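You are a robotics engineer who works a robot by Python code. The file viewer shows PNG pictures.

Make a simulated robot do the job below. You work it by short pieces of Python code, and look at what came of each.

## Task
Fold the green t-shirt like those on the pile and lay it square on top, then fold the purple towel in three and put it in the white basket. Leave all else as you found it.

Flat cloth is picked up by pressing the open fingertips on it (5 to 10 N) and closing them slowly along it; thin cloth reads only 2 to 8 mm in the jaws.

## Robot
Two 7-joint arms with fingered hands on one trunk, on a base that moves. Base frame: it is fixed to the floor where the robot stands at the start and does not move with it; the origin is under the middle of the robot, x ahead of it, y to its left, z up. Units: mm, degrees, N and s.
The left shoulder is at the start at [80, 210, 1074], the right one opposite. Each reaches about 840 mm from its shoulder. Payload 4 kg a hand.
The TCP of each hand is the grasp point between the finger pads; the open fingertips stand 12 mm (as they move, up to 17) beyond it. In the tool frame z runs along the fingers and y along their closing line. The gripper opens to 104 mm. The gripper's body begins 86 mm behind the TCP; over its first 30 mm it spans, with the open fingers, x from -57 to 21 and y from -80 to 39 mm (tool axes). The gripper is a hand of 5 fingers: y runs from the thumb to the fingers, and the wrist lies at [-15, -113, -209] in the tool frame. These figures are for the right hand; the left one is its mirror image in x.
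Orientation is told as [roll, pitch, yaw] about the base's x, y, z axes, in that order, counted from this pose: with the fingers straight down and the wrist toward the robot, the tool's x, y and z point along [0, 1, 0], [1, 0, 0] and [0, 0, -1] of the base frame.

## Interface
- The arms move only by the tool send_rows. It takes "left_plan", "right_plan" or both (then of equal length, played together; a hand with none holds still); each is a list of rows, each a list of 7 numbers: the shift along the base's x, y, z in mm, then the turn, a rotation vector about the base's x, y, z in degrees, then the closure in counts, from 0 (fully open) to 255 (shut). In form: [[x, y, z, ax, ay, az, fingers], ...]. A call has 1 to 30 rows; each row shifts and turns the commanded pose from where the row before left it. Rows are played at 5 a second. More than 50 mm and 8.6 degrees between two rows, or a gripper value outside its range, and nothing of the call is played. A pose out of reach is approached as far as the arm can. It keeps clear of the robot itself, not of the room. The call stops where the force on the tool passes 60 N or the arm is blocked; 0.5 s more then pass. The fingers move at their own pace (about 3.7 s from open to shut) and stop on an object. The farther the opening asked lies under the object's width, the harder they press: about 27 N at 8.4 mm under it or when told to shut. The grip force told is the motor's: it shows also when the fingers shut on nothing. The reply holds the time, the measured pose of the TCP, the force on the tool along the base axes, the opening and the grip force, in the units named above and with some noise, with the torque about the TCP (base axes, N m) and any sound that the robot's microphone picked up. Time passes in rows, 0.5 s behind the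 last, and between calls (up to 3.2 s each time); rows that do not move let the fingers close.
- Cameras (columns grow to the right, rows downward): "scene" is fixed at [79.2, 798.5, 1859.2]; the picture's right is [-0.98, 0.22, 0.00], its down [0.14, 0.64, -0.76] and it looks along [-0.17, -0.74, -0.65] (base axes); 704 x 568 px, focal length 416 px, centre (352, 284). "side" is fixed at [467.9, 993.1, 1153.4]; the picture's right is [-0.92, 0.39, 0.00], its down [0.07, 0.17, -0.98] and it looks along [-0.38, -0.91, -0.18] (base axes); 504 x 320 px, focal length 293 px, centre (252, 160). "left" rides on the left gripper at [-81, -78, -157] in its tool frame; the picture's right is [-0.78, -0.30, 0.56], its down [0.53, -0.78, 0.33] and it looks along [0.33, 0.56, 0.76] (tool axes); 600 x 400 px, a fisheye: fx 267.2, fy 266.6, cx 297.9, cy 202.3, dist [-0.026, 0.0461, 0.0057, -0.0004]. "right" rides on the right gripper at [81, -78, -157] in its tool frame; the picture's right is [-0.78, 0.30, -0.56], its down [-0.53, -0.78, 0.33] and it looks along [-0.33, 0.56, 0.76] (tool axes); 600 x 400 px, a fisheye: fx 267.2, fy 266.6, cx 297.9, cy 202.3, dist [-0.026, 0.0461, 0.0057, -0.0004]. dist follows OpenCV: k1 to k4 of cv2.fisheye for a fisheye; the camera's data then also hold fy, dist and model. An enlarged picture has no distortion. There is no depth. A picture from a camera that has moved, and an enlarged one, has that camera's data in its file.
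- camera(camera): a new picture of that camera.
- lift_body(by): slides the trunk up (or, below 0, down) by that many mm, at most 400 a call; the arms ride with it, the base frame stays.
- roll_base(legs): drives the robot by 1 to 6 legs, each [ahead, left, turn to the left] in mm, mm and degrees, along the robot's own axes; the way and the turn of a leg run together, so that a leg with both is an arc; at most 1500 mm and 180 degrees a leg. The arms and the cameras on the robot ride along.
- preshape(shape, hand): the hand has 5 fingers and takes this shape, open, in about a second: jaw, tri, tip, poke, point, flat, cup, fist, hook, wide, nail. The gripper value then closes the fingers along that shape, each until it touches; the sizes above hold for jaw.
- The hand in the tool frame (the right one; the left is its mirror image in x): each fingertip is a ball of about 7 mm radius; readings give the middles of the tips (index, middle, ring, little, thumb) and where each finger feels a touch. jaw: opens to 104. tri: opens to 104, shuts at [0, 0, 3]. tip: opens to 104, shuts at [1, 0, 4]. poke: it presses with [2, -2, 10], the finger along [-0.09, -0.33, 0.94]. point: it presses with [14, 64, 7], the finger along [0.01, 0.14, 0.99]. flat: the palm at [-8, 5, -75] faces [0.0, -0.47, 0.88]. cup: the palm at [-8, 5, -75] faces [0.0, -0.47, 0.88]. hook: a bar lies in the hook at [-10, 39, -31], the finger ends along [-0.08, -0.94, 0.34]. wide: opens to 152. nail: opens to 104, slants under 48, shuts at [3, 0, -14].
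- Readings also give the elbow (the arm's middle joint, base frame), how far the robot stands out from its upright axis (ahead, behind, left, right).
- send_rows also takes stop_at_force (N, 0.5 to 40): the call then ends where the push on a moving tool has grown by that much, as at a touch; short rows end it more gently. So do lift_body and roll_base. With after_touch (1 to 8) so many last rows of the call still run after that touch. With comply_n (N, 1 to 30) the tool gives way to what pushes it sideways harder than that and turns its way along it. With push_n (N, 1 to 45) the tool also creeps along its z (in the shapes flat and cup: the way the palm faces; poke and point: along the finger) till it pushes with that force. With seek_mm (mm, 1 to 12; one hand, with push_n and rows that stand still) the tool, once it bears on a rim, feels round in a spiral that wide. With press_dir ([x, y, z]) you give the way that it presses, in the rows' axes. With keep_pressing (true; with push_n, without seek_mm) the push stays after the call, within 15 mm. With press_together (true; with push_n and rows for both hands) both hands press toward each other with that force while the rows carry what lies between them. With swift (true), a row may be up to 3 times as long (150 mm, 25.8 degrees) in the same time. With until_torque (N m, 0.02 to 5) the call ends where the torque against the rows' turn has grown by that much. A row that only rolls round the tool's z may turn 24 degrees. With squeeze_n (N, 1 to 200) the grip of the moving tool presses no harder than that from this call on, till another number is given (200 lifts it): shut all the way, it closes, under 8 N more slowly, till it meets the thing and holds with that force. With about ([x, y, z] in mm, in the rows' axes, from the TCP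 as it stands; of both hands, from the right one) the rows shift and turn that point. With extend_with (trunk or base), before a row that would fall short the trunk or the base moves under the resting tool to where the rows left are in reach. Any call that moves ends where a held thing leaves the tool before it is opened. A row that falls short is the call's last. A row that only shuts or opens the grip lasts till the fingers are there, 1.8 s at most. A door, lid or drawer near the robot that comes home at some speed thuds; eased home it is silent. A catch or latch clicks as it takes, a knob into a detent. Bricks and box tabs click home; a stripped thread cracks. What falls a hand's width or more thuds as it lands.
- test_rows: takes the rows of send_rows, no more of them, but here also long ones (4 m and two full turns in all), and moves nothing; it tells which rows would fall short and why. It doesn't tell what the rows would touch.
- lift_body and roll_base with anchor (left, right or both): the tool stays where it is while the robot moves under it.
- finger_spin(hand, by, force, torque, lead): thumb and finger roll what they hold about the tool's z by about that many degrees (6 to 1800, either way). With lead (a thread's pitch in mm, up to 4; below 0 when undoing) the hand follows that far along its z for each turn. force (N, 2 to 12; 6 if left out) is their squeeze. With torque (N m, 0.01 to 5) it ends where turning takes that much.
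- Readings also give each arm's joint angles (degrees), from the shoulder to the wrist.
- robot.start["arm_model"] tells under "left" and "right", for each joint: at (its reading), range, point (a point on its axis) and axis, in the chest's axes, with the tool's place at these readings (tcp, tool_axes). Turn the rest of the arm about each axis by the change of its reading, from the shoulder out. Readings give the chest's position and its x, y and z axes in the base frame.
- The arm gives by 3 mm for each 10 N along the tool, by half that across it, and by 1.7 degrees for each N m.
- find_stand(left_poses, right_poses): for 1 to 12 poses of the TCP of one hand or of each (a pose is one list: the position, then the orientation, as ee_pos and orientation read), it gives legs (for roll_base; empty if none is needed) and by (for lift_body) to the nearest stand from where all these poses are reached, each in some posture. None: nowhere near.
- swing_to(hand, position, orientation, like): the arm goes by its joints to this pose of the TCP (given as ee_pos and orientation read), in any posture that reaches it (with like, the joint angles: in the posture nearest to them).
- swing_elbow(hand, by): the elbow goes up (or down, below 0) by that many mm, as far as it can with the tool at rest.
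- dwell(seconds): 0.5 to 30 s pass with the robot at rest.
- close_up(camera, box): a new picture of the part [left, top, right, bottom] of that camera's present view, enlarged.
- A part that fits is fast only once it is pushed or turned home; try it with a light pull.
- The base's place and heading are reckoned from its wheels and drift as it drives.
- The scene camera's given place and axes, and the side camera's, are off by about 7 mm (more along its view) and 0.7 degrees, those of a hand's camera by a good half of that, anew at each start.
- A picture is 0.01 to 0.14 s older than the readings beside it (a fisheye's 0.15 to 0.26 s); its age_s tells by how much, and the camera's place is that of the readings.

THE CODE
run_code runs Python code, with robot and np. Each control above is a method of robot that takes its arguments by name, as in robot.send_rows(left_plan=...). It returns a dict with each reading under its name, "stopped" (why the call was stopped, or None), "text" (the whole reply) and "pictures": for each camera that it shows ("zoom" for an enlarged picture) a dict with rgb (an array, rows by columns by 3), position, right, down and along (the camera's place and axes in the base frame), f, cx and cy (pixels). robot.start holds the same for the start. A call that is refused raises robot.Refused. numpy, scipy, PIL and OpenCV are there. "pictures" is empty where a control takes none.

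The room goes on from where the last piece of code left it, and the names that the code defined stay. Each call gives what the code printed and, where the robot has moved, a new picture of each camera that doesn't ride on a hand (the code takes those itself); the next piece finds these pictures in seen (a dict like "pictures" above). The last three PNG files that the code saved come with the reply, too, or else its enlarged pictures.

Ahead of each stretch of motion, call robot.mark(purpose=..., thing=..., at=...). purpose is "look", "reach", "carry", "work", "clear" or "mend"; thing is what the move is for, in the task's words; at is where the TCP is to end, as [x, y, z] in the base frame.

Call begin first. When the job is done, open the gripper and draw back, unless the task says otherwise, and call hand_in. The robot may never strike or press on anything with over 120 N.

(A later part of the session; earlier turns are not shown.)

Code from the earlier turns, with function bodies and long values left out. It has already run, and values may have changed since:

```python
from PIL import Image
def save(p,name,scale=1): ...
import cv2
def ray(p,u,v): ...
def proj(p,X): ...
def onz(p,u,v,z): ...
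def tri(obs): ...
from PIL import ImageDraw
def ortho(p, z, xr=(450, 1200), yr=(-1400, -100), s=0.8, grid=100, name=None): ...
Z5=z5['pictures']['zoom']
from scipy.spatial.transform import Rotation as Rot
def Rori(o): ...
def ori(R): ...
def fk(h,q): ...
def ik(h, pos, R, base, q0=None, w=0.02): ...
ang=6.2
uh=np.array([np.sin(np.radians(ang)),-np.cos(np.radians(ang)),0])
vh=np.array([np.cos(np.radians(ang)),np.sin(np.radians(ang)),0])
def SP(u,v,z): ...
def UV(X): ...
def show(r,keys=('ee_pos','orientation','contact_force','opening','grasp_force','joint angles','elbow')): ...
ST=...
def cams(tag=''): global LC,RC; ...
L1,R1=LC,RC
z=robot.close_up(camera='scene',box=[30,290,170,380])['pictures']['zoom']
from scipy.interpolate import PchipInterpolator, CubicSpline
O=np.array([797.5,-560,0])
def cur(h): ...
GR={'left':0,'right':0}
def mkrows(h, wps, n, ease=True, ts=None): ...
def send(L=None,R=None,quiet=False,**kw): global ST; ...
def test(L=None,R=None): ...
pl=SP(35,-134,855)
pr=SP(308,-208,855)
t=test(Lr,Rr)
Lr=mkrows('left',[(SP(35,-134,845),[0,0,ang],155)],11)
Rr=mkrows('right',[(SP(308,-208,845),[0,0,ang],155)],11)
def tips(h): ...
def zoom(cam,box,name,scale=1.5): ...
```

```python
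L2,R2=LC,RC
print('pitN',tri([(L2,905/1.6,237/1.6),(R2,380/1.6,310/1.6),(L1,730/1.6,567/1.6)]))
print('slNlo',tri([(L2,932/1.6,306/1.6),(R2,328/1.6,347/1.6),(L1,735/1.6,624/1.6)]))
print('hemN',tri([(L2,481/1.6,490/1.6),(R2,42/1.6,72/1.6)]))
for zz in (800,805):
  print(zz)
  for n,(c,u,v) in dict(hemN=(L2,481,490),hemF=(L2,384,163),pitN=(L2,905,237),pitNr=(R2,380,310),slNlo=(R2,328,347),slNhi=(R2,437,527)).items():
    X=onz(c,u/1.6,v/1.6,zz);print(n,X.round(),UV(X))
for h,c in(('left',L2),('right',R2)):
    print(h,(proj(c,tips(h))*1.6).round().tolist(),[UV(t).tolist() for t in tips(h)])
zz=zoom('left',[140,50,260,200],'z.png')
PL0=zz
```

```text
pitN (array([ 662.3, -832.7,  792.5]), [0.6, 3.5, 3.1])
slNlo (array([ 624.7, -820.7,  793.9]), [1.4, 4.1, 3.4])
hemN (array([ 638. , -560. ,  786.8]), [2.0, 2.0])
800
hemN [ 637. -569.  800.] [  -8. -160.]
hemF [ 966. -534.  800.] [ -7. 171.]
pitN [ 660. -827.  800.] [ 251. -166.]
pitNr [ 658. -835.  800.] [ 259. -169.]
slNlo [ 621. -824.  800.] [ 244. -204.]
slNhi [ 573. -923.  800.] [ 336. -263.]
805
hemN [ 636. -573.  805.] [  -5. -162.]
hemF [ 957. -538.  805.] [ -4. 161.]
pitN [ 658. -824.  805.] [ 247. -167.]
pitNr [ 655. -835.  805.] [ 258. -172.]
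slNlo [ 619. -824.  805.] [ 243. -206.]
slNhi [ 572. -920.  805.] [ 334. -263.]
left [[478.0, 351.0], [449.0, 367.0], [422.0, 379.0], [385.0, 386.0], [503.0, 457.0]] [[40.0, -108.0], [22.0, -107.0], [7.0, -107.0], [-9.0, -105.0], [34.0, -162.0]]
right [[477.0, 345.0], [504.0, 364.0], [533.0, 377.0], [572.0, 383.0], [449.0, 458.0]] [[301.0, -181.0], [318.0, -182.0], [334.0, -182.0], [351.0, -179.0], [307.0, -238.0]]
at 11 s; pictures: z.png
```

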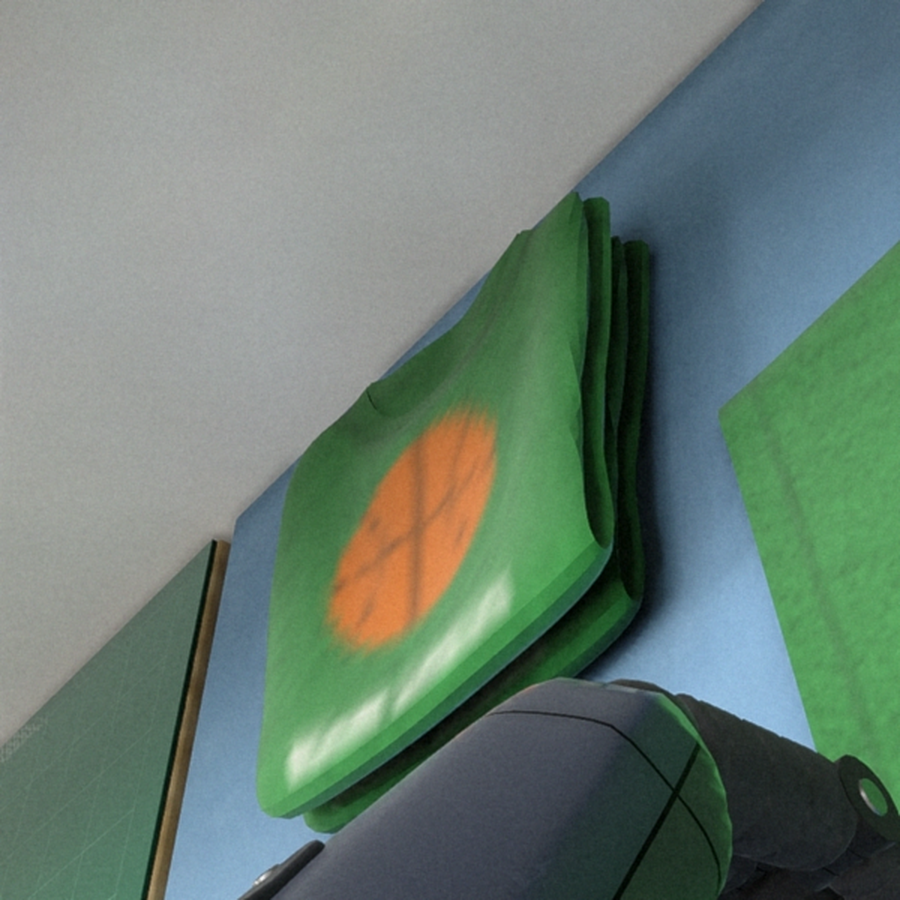

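```python
Lr=mkrows('left',[(SP(31,-131,826),[0,0,ang],155)],3);Rr=mkrows('right',[(SP(308,-209,826),[0,0,ang],155)],3)
still=lambda g,n:[[0,0,0,0,0,0,g] for _ in range(n)]
send(Lr+still(155,7),Rr+still(155,7),push_n=7)
print(ST['text'])
cams()
zs=zoom('scene',[70,220,175,305],'z.png')
```

```text
stopped: None t 13.3 base [282.9, -746.6, -0.7] chest [282.0, -746.7, 1199.2]
  left ee_pos=[670.7, -605.3, 813.2] orientation=[-0.4, -0.5, 6.2] contact_force=[-1.4, -1.0, 8.7] opening=39.9 grasp_force=0.0 joint angles=[-81.5, -20.5, 50.9, 119.4, -8.9, -77.6, 43.2] elbow=[332.0, -423.0, 923.0]
  right ee_pos=[622.8, -888.7, 818.7] orientation=[0.2, -0.1, 6.1] contact_force=[2.1, -0.2, 0.5] opening=40.4 grasp_force=0.1 joint angles=[88.8, 40.7, -133.0, 126.9, 0.3, -71.2, 51.8] elbow=[346.0, -1163.0, 981.0]
time: 13.3
left_ee_pos: [670.7, -605.3, 813.2]
left_orientation: [-0.4, -0.5, 6.2]
left_contact_force: [-1.4, -1.0, 8.7]
left_mean force: [-1.18, -1.05, 4.0]
left_wrist_torque: [-0.09, -0.12, 0.07]
left_opening: 39.9
left_grasp_force: 0.0
left_shape: jaw
left_fingertips: [[-5.8, 26.8, 4.0], [11.9, 26.6, 4.2], [27.4, 27.5, -0.4], [42.8, 29.5, -11.5], [0.1, -27.4, 3.2]]
left_joint angles: [-81.5, -20.5, 50.9, 119.4, -8.9, -77.6, 43.2]
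left_elbow: [332.0, -423.0, 923.0]
right_ee_pos: [622.8, -888.7, 818.7]
right_orientation: [0.2, -0.1, 6.1]
right_contact_force: [2.1, -0.2, 0.5]
right_mean force: [2.24, -0.35, 1.14]
right_wrist_torque: [0.01, 0.38, 0.27]
right_opening: 40.4
right_grasp_force: 0.1
right_shape: jaw
right_fingertips: [[6.9, 28.6, 4.2], [-11.0, 28.2, 3.6], [-26.4, 28.1, -0.6], [-43.1, 30.2, -12.3], [0.4, -27.9, 2.7]]
right_joint angles: [88.8, 40.7, -133.0, 126.9, 0.3, -71.2, 51.8]
right_elbow: [346.0, -1163.0, 981.0]
left joints allow a turn about the tool's z of: [80.0, -200.0]
right joints allow a turn about the tool's z of: [140.0, -60.0]
trunk travel left (down, up): [-574.0, 266.0]
robot x, y, heading: [282.9, -746.6, -0.7]
stands out: [450.0, 270.0, 390.0, 490.0]
chest position: [282.0, -746.7, 1199.2]
chest axes: [[0.9999, -0.0109, -0.0009], [0.0109, 0.9999, 0.0005], [0.0009, -0.0005, 1.0]]
at 13 s; pictures: scene, side, l.png, r.png, z.png
```

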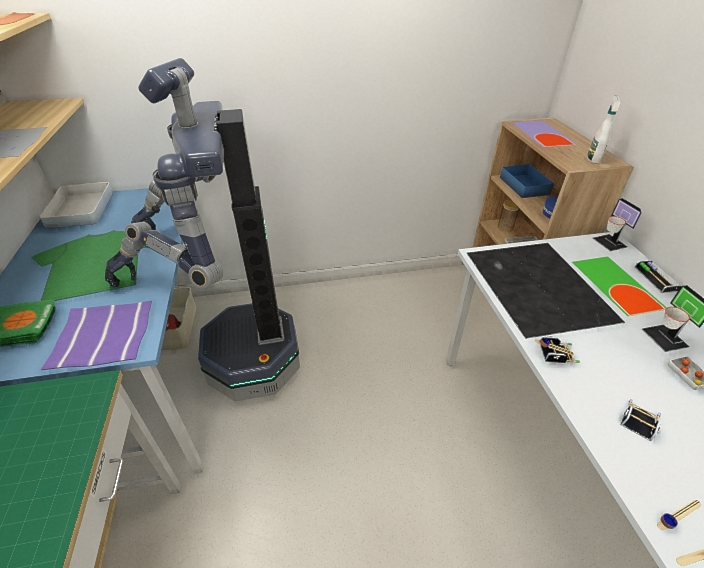

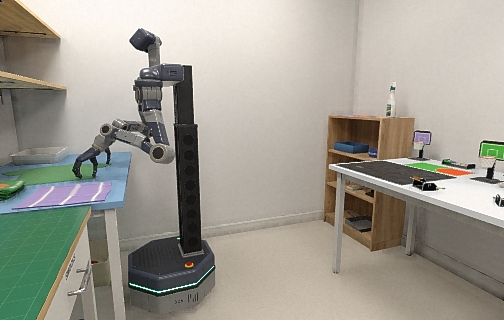

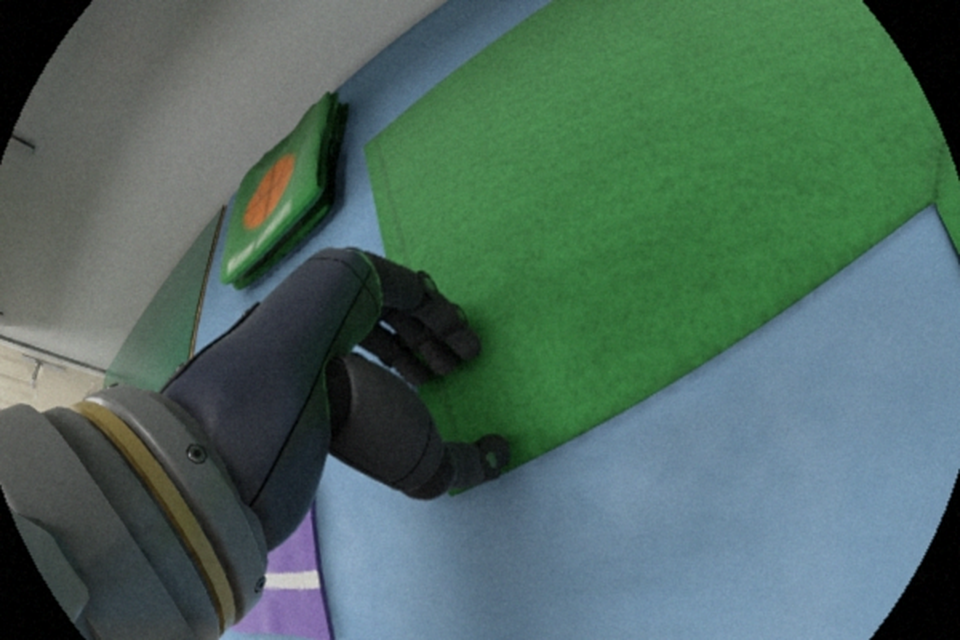

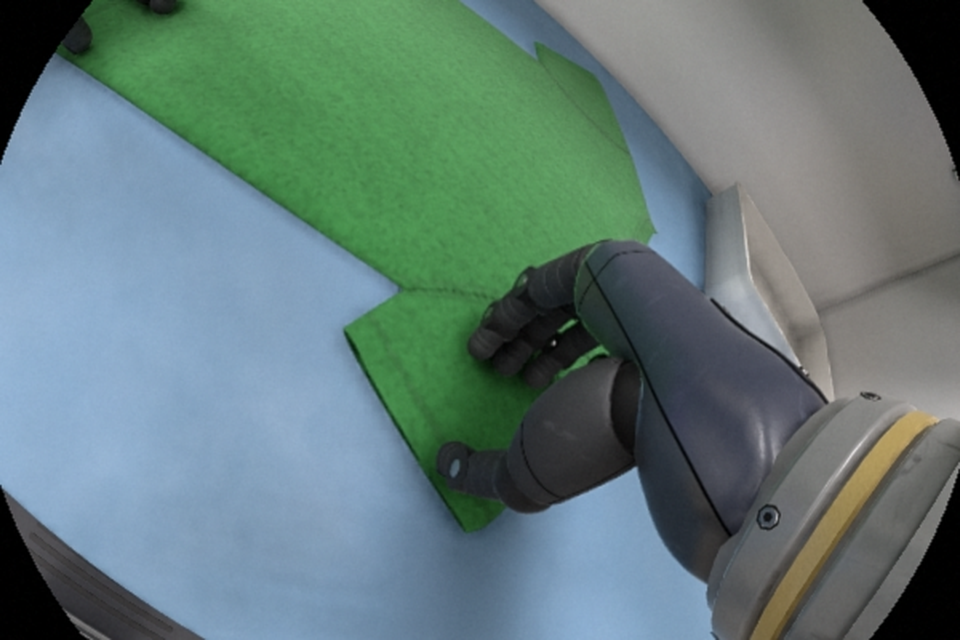

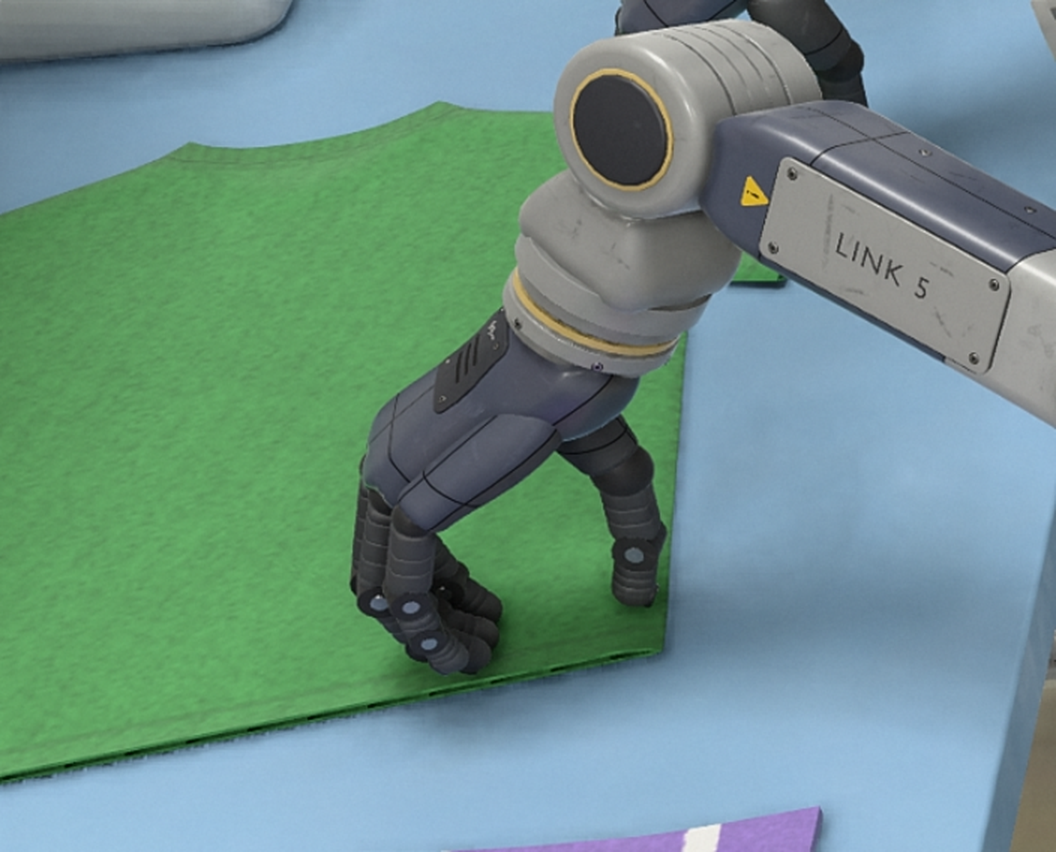

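```python
send(None,[[0,0,-2,0,0,0,155],[0,0,-2,0,0,0,155]]+still(155,4),push_n=7)
def closerows(dirv,g0,shift):
    gs=list(np.linspace(g0,218,int(round((218-g0)/11))+1)[1:].round().astype(int))
    op0=104*(255-g0)/255
    rows=[];gp=g0
    for g in gs:
        d=np.array(dirv)*shift*(g-gp)/(243-g0);rows.append([float(d[0]),float(d[1]),0,0,0,0,int(g)]);gp=g
    d=np.array(dirv)*shift*(243-gp)/(243-g0)
    rows+= [[float(d[0]/2),float(d[1]/2),0,0,0,0,255]]*2+still(255,3)
    return rows
if ST['right_contact_force'][2]>4:
    robot.mark(purpose='work',thing='green t-shirt, pinch the near side',at=list(SP(308,-194,813)))
    cr=closerows(vh,155,14)
    send(cr,cr,push_n=7)
    print(ST['text'])
cams()
zs=zoom('scene',[70,220,175,305],'z.png')
```

```text
stopped: None t 15.0 base [282.9, -746.6, -0.7] chest [281.7, -746.4, 1199.2]
  left ee_pos=[670.4, -604.9, 812.6] orientation=[-0.3, -0.4, 6.2] contact_force=[-0.8, -0.7, 6.0] opening=38.4 grasp_force=6.0 joint angles=[-81.5, -20.5, 50.9, 119.4, -8.9, -77.6, 43.2] elbow=[332.0, -423.0, 923.0]
  right ee_pos=[622.9, -887.9, 813.8] orientation=[0.2, -0.1, 6.1] contact_force=[1.3, -0.5, 7.5] opening=40.4 grasp_force=0.1 joint angles=[88.9, 40.8, -133.7, 126.1, -0.2, -70.3, 52.4] elbow=[346.0, -1163.0, 981.0]
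stopped: None t 17.8 base [283.0, -746.6, -0.7] chest [281.1, -746.1, 1199.2]
  left ee_pos=[684.1, -602.7, 812.6] orientation=[-0.5, -0.6, 6.3] contact_force=[-4.7, 1.5, 8.1] opening=7.9 grasp_force=27.6 joint angles=[-82.0, -17.3, 54.9, 117.3, -8.5, -76.8, 39.0] elbow=[334.0, -440.0, 916.0]
  right ee_pos=[637.1, -885.6, 812.8] orientation=[0.4, -0.5, 6.2] contact_force=[-0.9, -1.3, 8.6] opening=6.1 grasp_force=26.7 joint angles=[86.7, 39.1, -129.8, 123.9, 1.3, -69.9, 50.4] elbow=[352.0, -1157.0, 975.0]
time: 17.8
left_ee_pos: [684.1, -602.7, 812.6]
left_orientation: [-0.5, -0.6, 6.3]
left_contact_force: [-4.7, 1.5, 8.1]
left_mean force: [-5.15, 0.56, 7.84]
left_wrist_torque: [-0.13, -0.74, 0.24]
left_opening: 7.9
left_grasp_force: 27.6
left_shape: jaw
left_fingertips: [[-7.9, 12.8, 4.2], [10.6, 9.9, 3.3], [27.1, 8.1, -0.3], [43.9, 9.7, -12.9], [-1.9, -0.8, -0.9]]
left_joint angles: [-82.0, -17.3, 54.9, 117.3, -8.5, -76.8, 39.0]
left_elbow: [334.0, -440.0, 916.0]
right_ee_pos: [637.1, -885.6, 812.8]
right_orientation: [0.4, -0.5, 6.2]
right_contact_force: [-0.9, -1.3, 8.6]
right_mean force: [-1.04, -0.5, 8.0]
right_wrist_torque: [0.02, 0.01, 0.04]
right_opening: 6.1
right_grasp_force: 26.7
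right_shape: jaw
right_fingertips: [[3.8, 11.3, 4.5], [-10.7, 7.3, 1.9], [-27.3, 5.6, 0.3], [-42.3, 8.0, -11.7], [0.8, 0.0, -0.8]]
right_joint angles: [86.7, 39.1, -129.8, 123.9, 1.3, -69.9, 50.4]
right_elbow: [352.0, -1157.0, 975.0]
left joints allow a turn about the tool's z of: [70.0, -200.0]
right joints allow a turn about the tool's z of: [140.0, -60.0]
trunk travel left (down, up): [-574.0, 266.0]
robot x, y, heading: [283.0, -746.6, -0.7]
stands out: [450.0, 270.0, 370.0, 480.0]
chest position: [281.1, -746.1, 1199.2]
chest axes: [[0.9999, -0.0108, -0.0001], [0.0108, 0.9999, 0.0], [0.0001, 0.0, 1.0]]
at 18 s; pictures: scene, side, l.png, r.png, z.png
```

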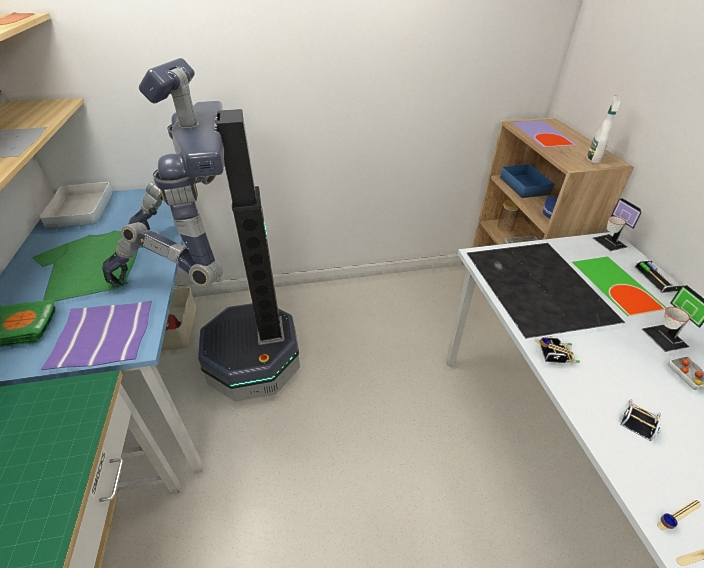

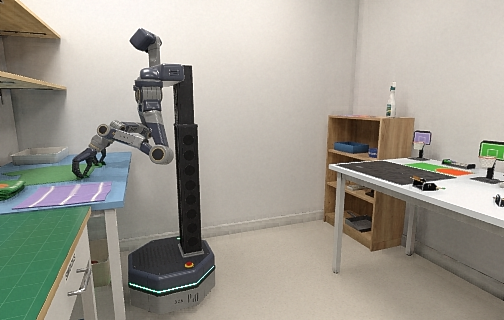

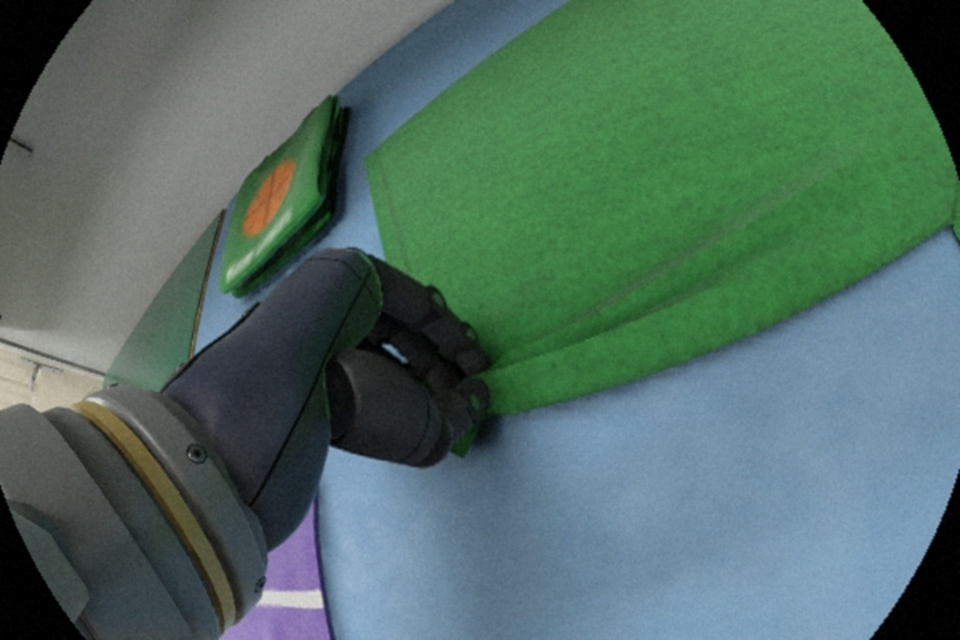

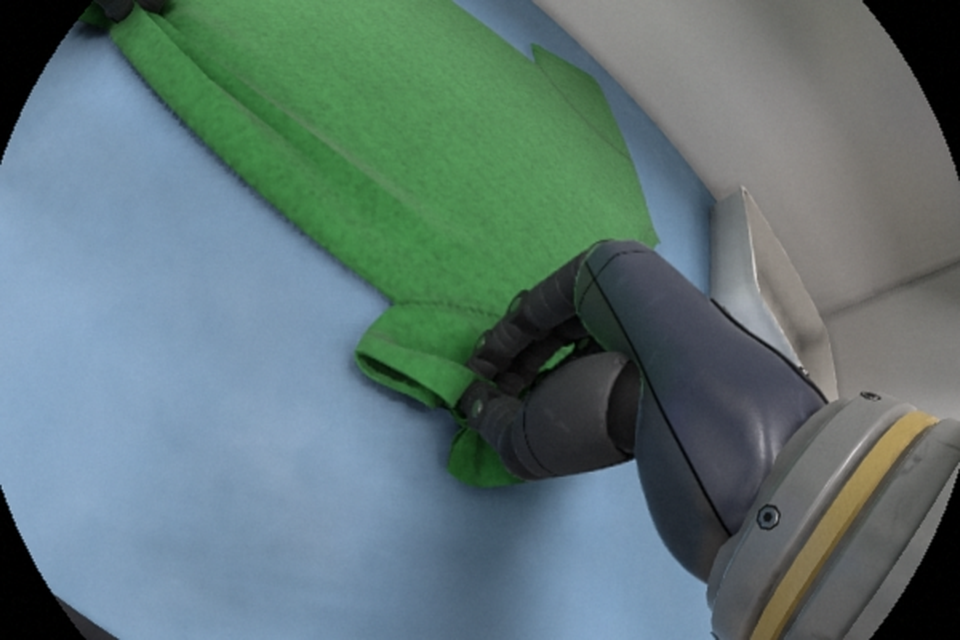

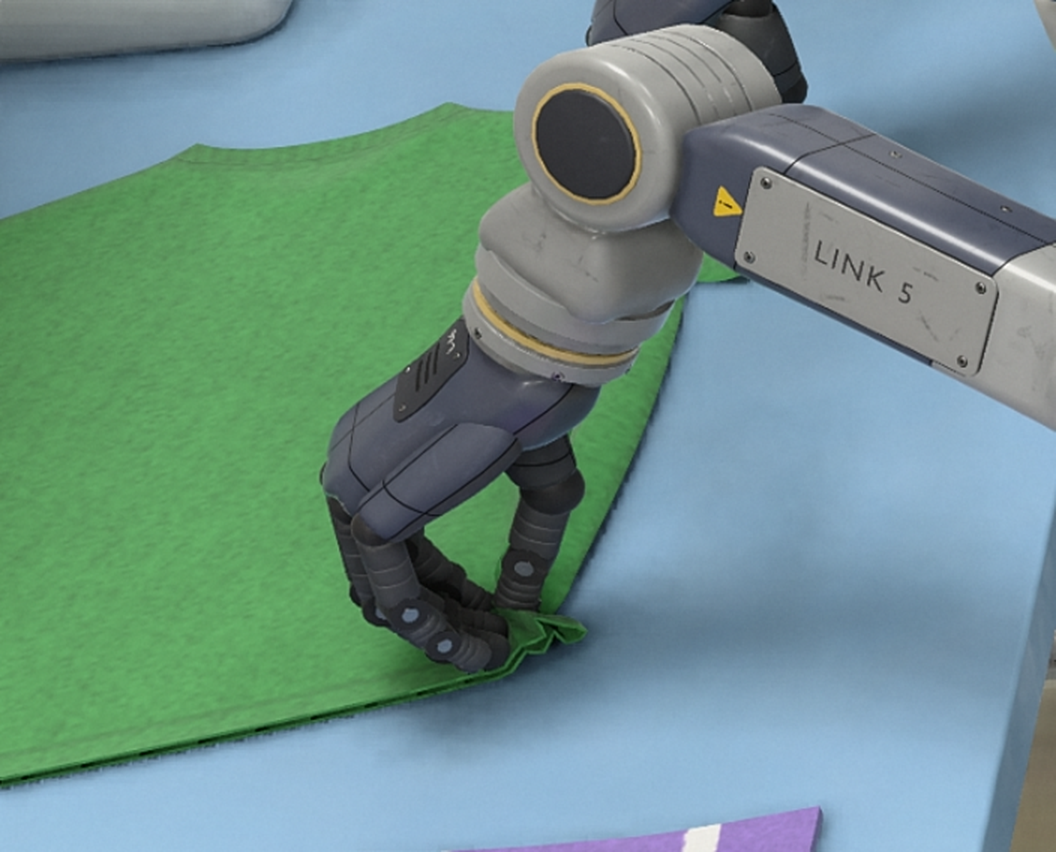

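```python
robot.mark(purpose='work',thing='green t-shirt, fold the near side in',at=list(SP(306,5,835)))
Lr=mkrows('left',[(SP(31,-110,835),[0,4,ang],255),(SP(31,-92,855),[0,14,ang],255),(SP(31,-72,852),[0,26,ang],255)],14,ts=[.3,.65,1])
Rr=mkrows('right',[(SP(306,-165,862),[0,4,ang],255),(SP(306,-105,912),[0,14,ang],255),(SP(306,-45,885),[0,26,ang],255)],14,ts=[.3,.65,1])
t=robot.test_rows(left_plan=Lr,right_plan=Rr);print(t['text'][:300])
if 'every row is in reach' in t['text']:
    send(Lr,Rr)
cams()
zs=zoom('scene',[50,205,175,305],'z.png')
```

```text
every row is in reach
left fingertips at the last pose, as now bent (base frame): [[740.0, -604.0, 839.0], [735.0, -587.0, 842.0], [733.0, -571.0, 845.0], [738.0, -555.0, 855.0], [729.0, -600.0, 850.0]]
right fingertips at the last pose, as now bent (base frame): [[794.0, -868.0, 873.0], [792.0, -88
stopped: None t 22.4 base [282.9, -746.6, -0.7] chest [284.1, -746.8, 1198.3]
  left ee_pos=[729.9, -599.2, 848.3] orientation=[0.2, 26.3, 6.1] contact_force=[0.4, 1.7, -0.2] opening=3.4 grasp_force=27.0 joint angles=[-49.5, 38.4, 60.2, 95.6, -33.3, -102.0, -12.4] elbow=[465.0, -685.0, 957.0]
  right ee_pos=[785.7, -870.5, 881.2] orientation=[-0.3, 26.2, 6.3] contact_force=[2.6, -2.8, 0.6] opening=5.1 grasp_force=26.9 joint angles=[24.9, 54.8, -61.2, 81.2, 42.4, -98.5, 31.7] elbow=[567.0, -1076.0, 1018.0]
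at 22 s; pictures: scene, side, l.png, r.png, z.png
```

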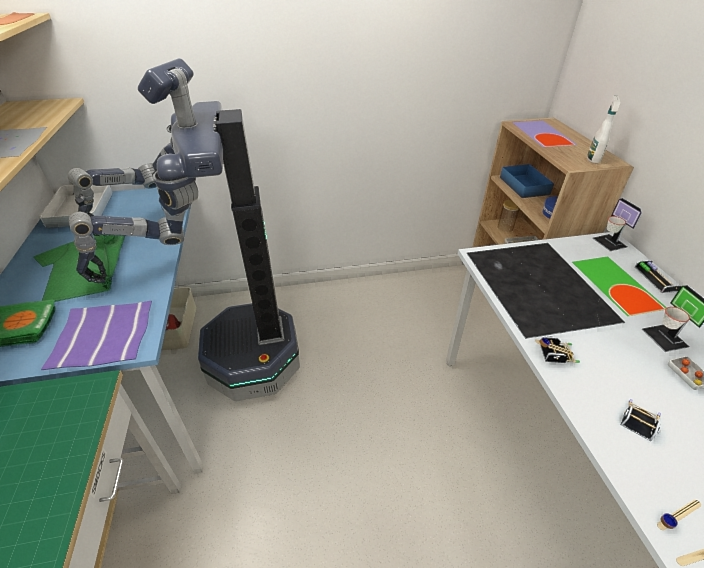

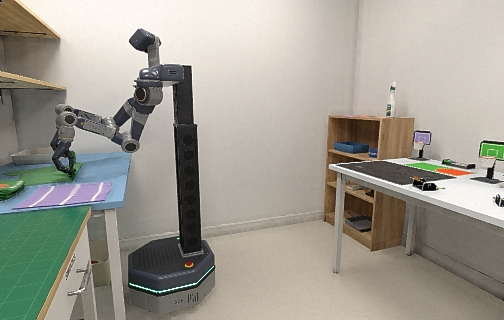

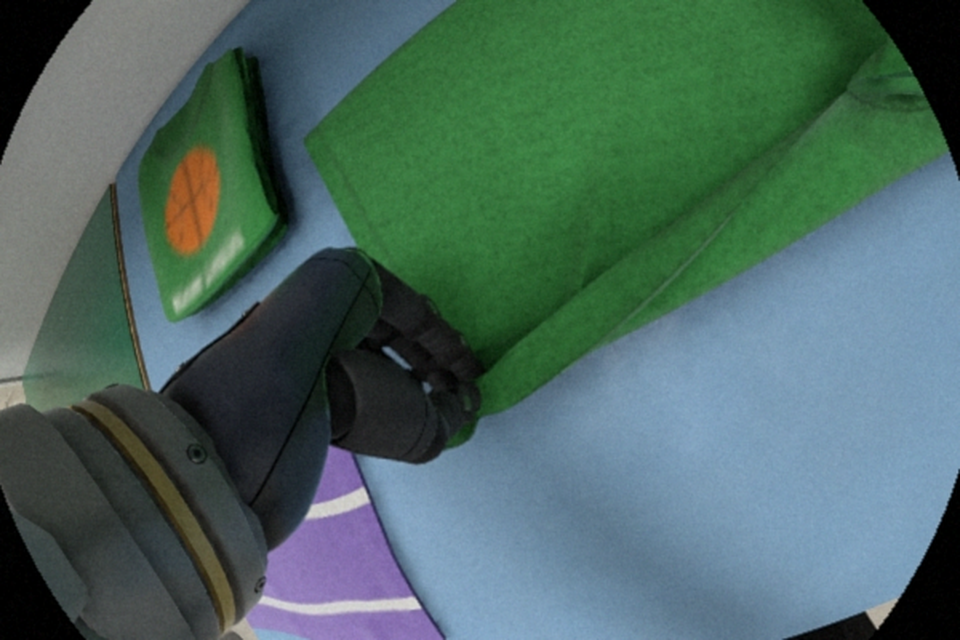

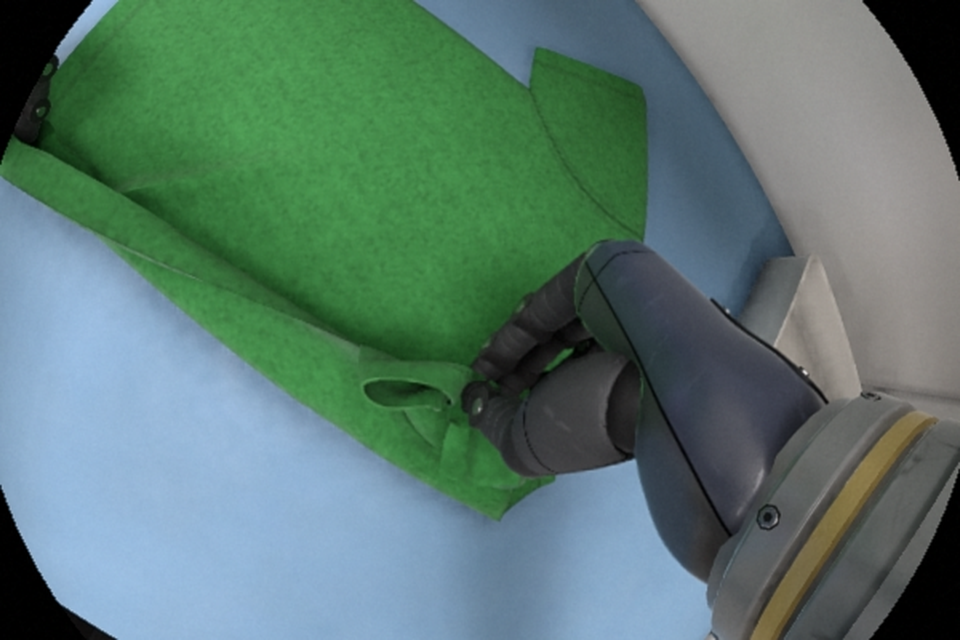

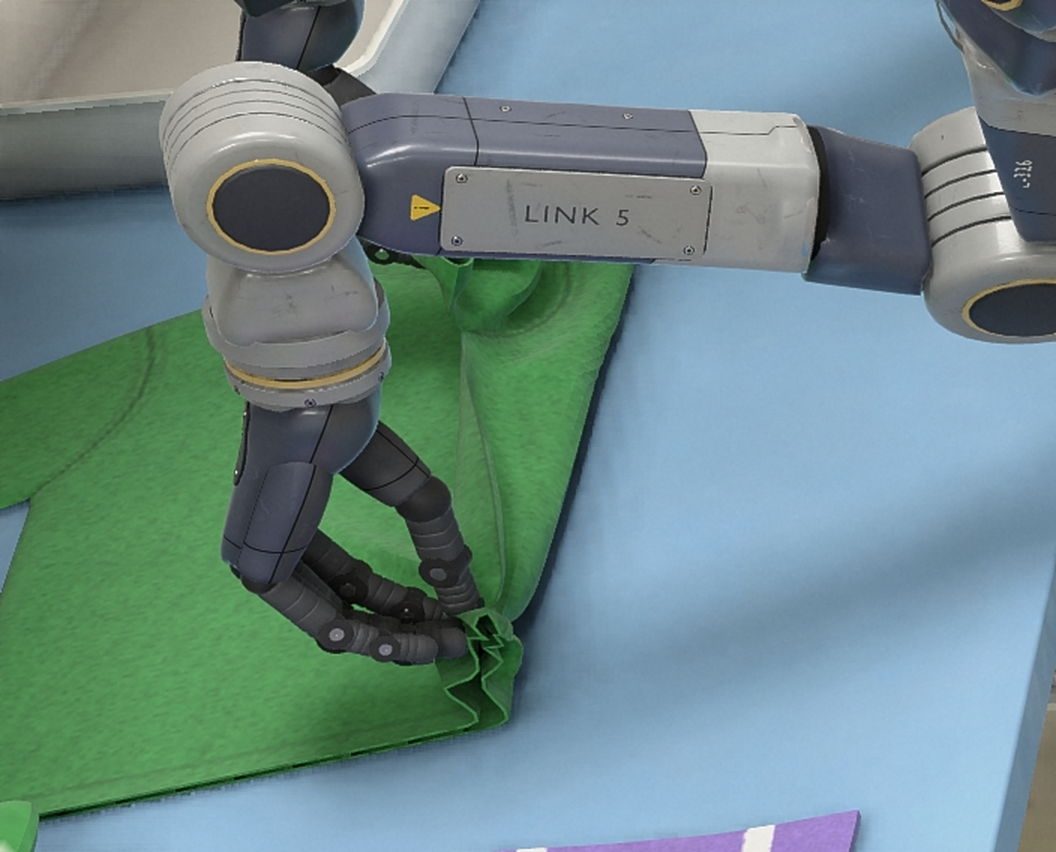

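```python
pts5=dict(hemN=(861,607),pitN=(884,320),slNlo=(955,320),slNhi=(1057,218),colN=(690,184),colF=(496,216),slFhi=(50,393),slFlo=(130,466),pitF=(212,441),shN=(840,194),shF=(317,282),sideF=(121,729),hemX=(232,728))
for n,(u,v) in pts5.items(): print(n,UV(onz(Z5,u/1.6,v/1.6,804)),end='; ')
print()
def orthoS(p,z,name,ur=(-60,480),vr=(-280,280),s=1.9,off=(0,0),grid=50,marks=()):
    # shirt frame: right = +u, up = +v
    W=int((ur[1]-ur[0])*s);H=int((vr[1]-vr[0])*s)
    U=ur[0]+(np.arange(W)+.5)/s+off[0];V=vr[1]-(np.arange(H)+.5)/s+off[1]
    UU,VV=np.meshgrid(U,V)
    X=O+UU.reshape(-1,1)*uh+VV.reshape(-1,1)*vh+np.array([0,0,z])
    uv=np.nan_to_num(proj(p,X),nan=-10).astype(np.float32)
    im=Image.fromarray(cv2.remap(p['rgb'],uv[:,0].reshape(H,W),uv[:,1].reshape(H,W),cv2.INTER_CUBIC));d=ImageDraw.Draw(im,'RGBA')
    for x in range(int(np.ceil(ur[0]/grid))*grid,ur[1]+1,grid):
        d.line([((x-ur[0])*s,0),((x-ur[0])*s,H)],fill=(255,255,0,70));d.text(((x-ur[0])*s+2,2),str(x),fill=(255,0,0,255))
    for y in range(int(np.ceil(vr[0]/grid))*grid,vr[1]+1,grid):
        d.line([(0,(vr[1]-y)*s),(W,(vr[1]-y)*s)],fill=(255,255,0,70));d.text((2,(vr[1]-y)*s),str(y),fill=(255,0,0,255))
    for y in marks: d.line([(0,(vr[1]-y)*s),(W,(vr[1]-y)*s)],fill=(255,0,0,160))
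    im.save(name);return im
orthoS(zs,806,'o1.png',marks=(-87,87));orthoS(RC,806,'o2.png',marks=(-87,87));orthoS(LC,806,'o3.png',marks=(-87,87))
```

```text
hemN [  -5. -167.]; pitN [ 253. -167.]; slNlo [ 240. -205.]; slNhi [ 329. -258.]; colN [436. -53.]; colF [436.  51.]; slFhi [327. 257.]; slFlo [241. 202.]; pitF [251. 165.]; shN [ 396. -137.]; shF [396. 138.]; sideF [ 14. 163.]; hemX [ -2. 113.];
at 22 s; pictures: o1.png, o2.png, o3.png
```

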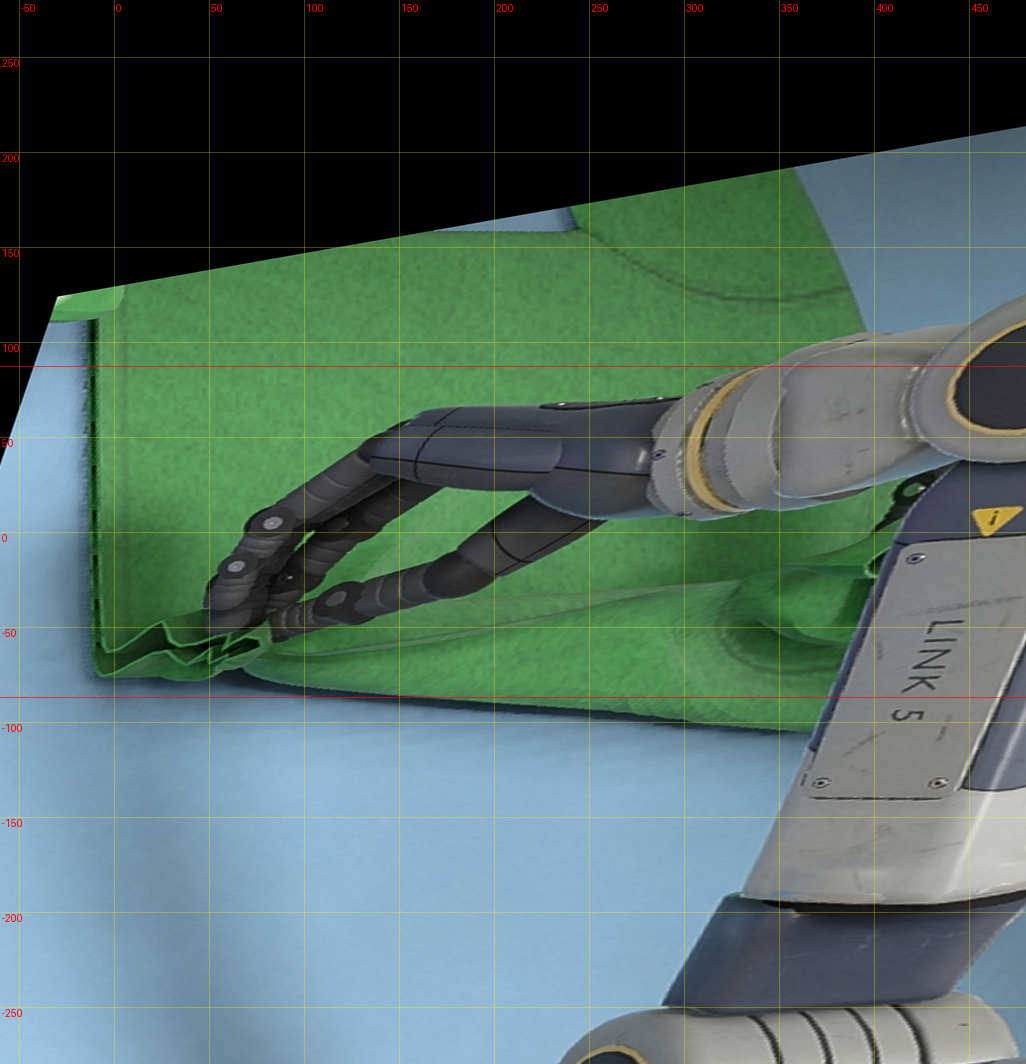

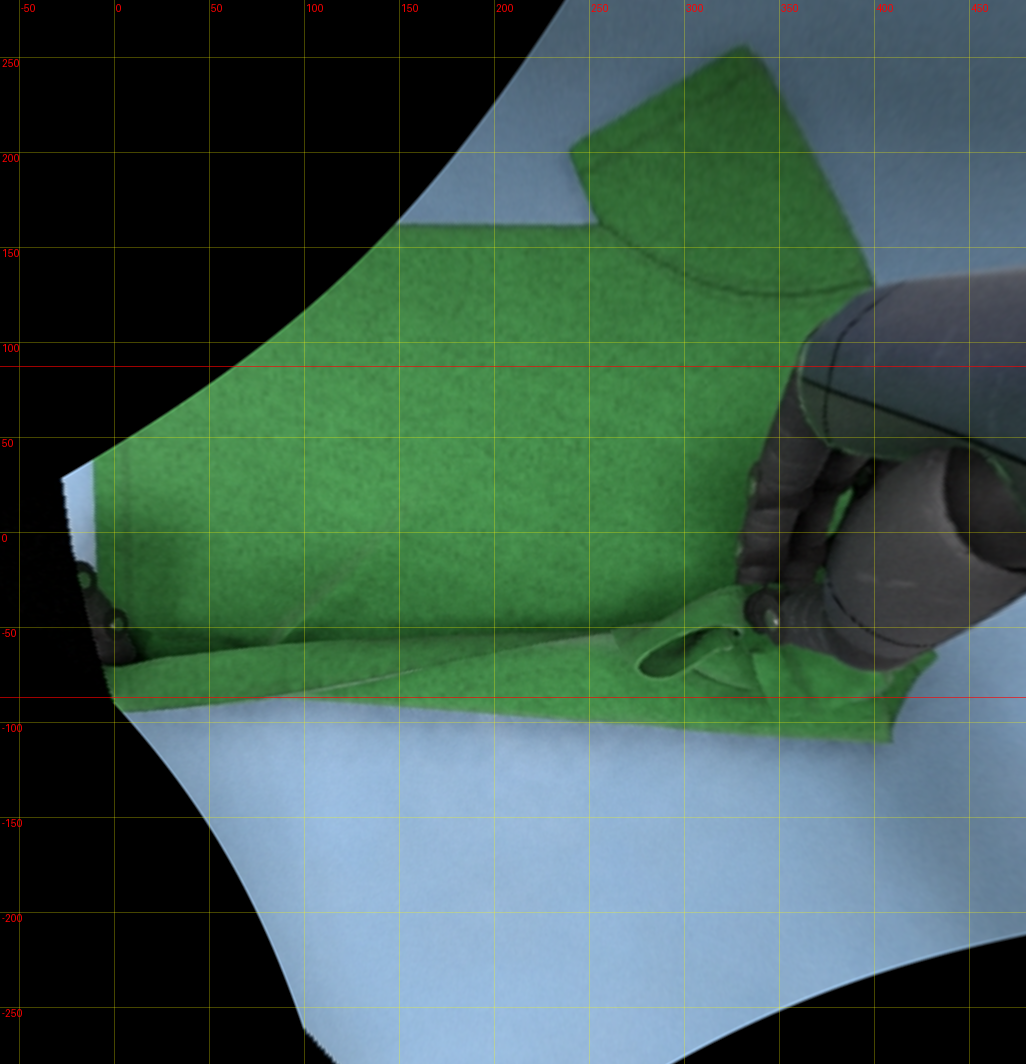

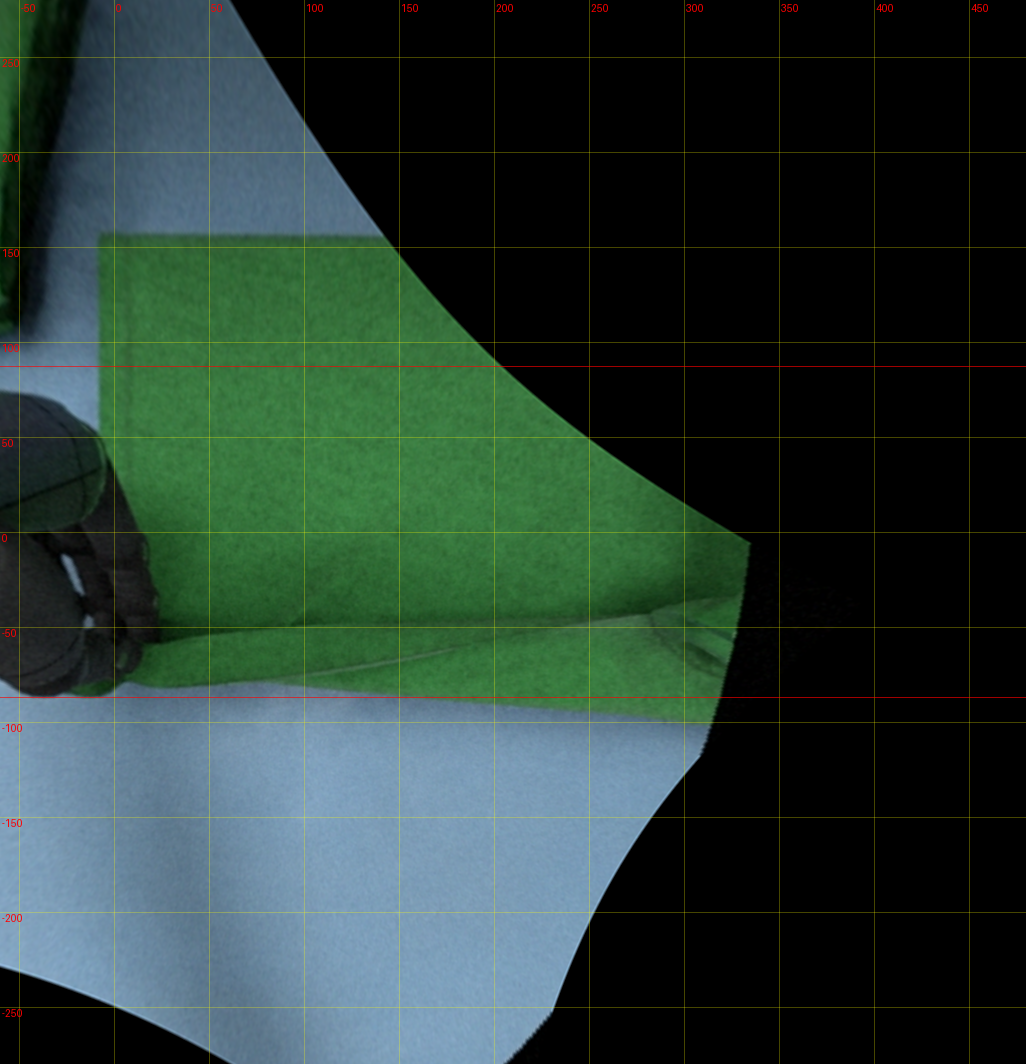

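```python
Lr=mkrows('left',[(SP(31,-58,827),[0,30,ang],255)],7)
Rr=mkrows('right',[(SP(306,-12,858),[0,29,ang],255),(SP(306,12,834),[0,30,ang],255)],7)
send(Lr,Rr)
cams()
zs=zoom('scene',[50,205,175,305],'z.png')
orthoS(RC,808,'o2.png',marks=(-91,83),vr=(-200,200));save(LC,'l.png',1.6);save(zs,'z.png',1.5)
```

```text
stopped: None t 24.2 base [282.9, -746.6, -0.7] chest [284.5, -746.7, 1199.4]
  left ee_pos=[742.5, -596.5, 826.5] orientation=[0.0, 30.4, 6.1] contact_force=[0.2, 2.0, -1.2] opening=3.4 grasp_force=27.0 joint angles=[-44.8, 40.3, 59.6, 87.1, -34.1, -100.1, -12.2] elbow=[482.0, -682.0, 964.0]
  right ee_pos=[842.6, -862.8, 834.6] orientation=[0.0, 30.1, 6.1] contact_force=[1.0, -0.5, 2.3] opening=5.0 grasp_force=27.1 joint angles=[14.7, 59.4, -59.5, 55.9, 45.1, -88.0, 24.2] elbow=[598.0, -1040.0, 1038.0]
at 24 s; pictures: scene, side, o2.png, l.png, z.png
```

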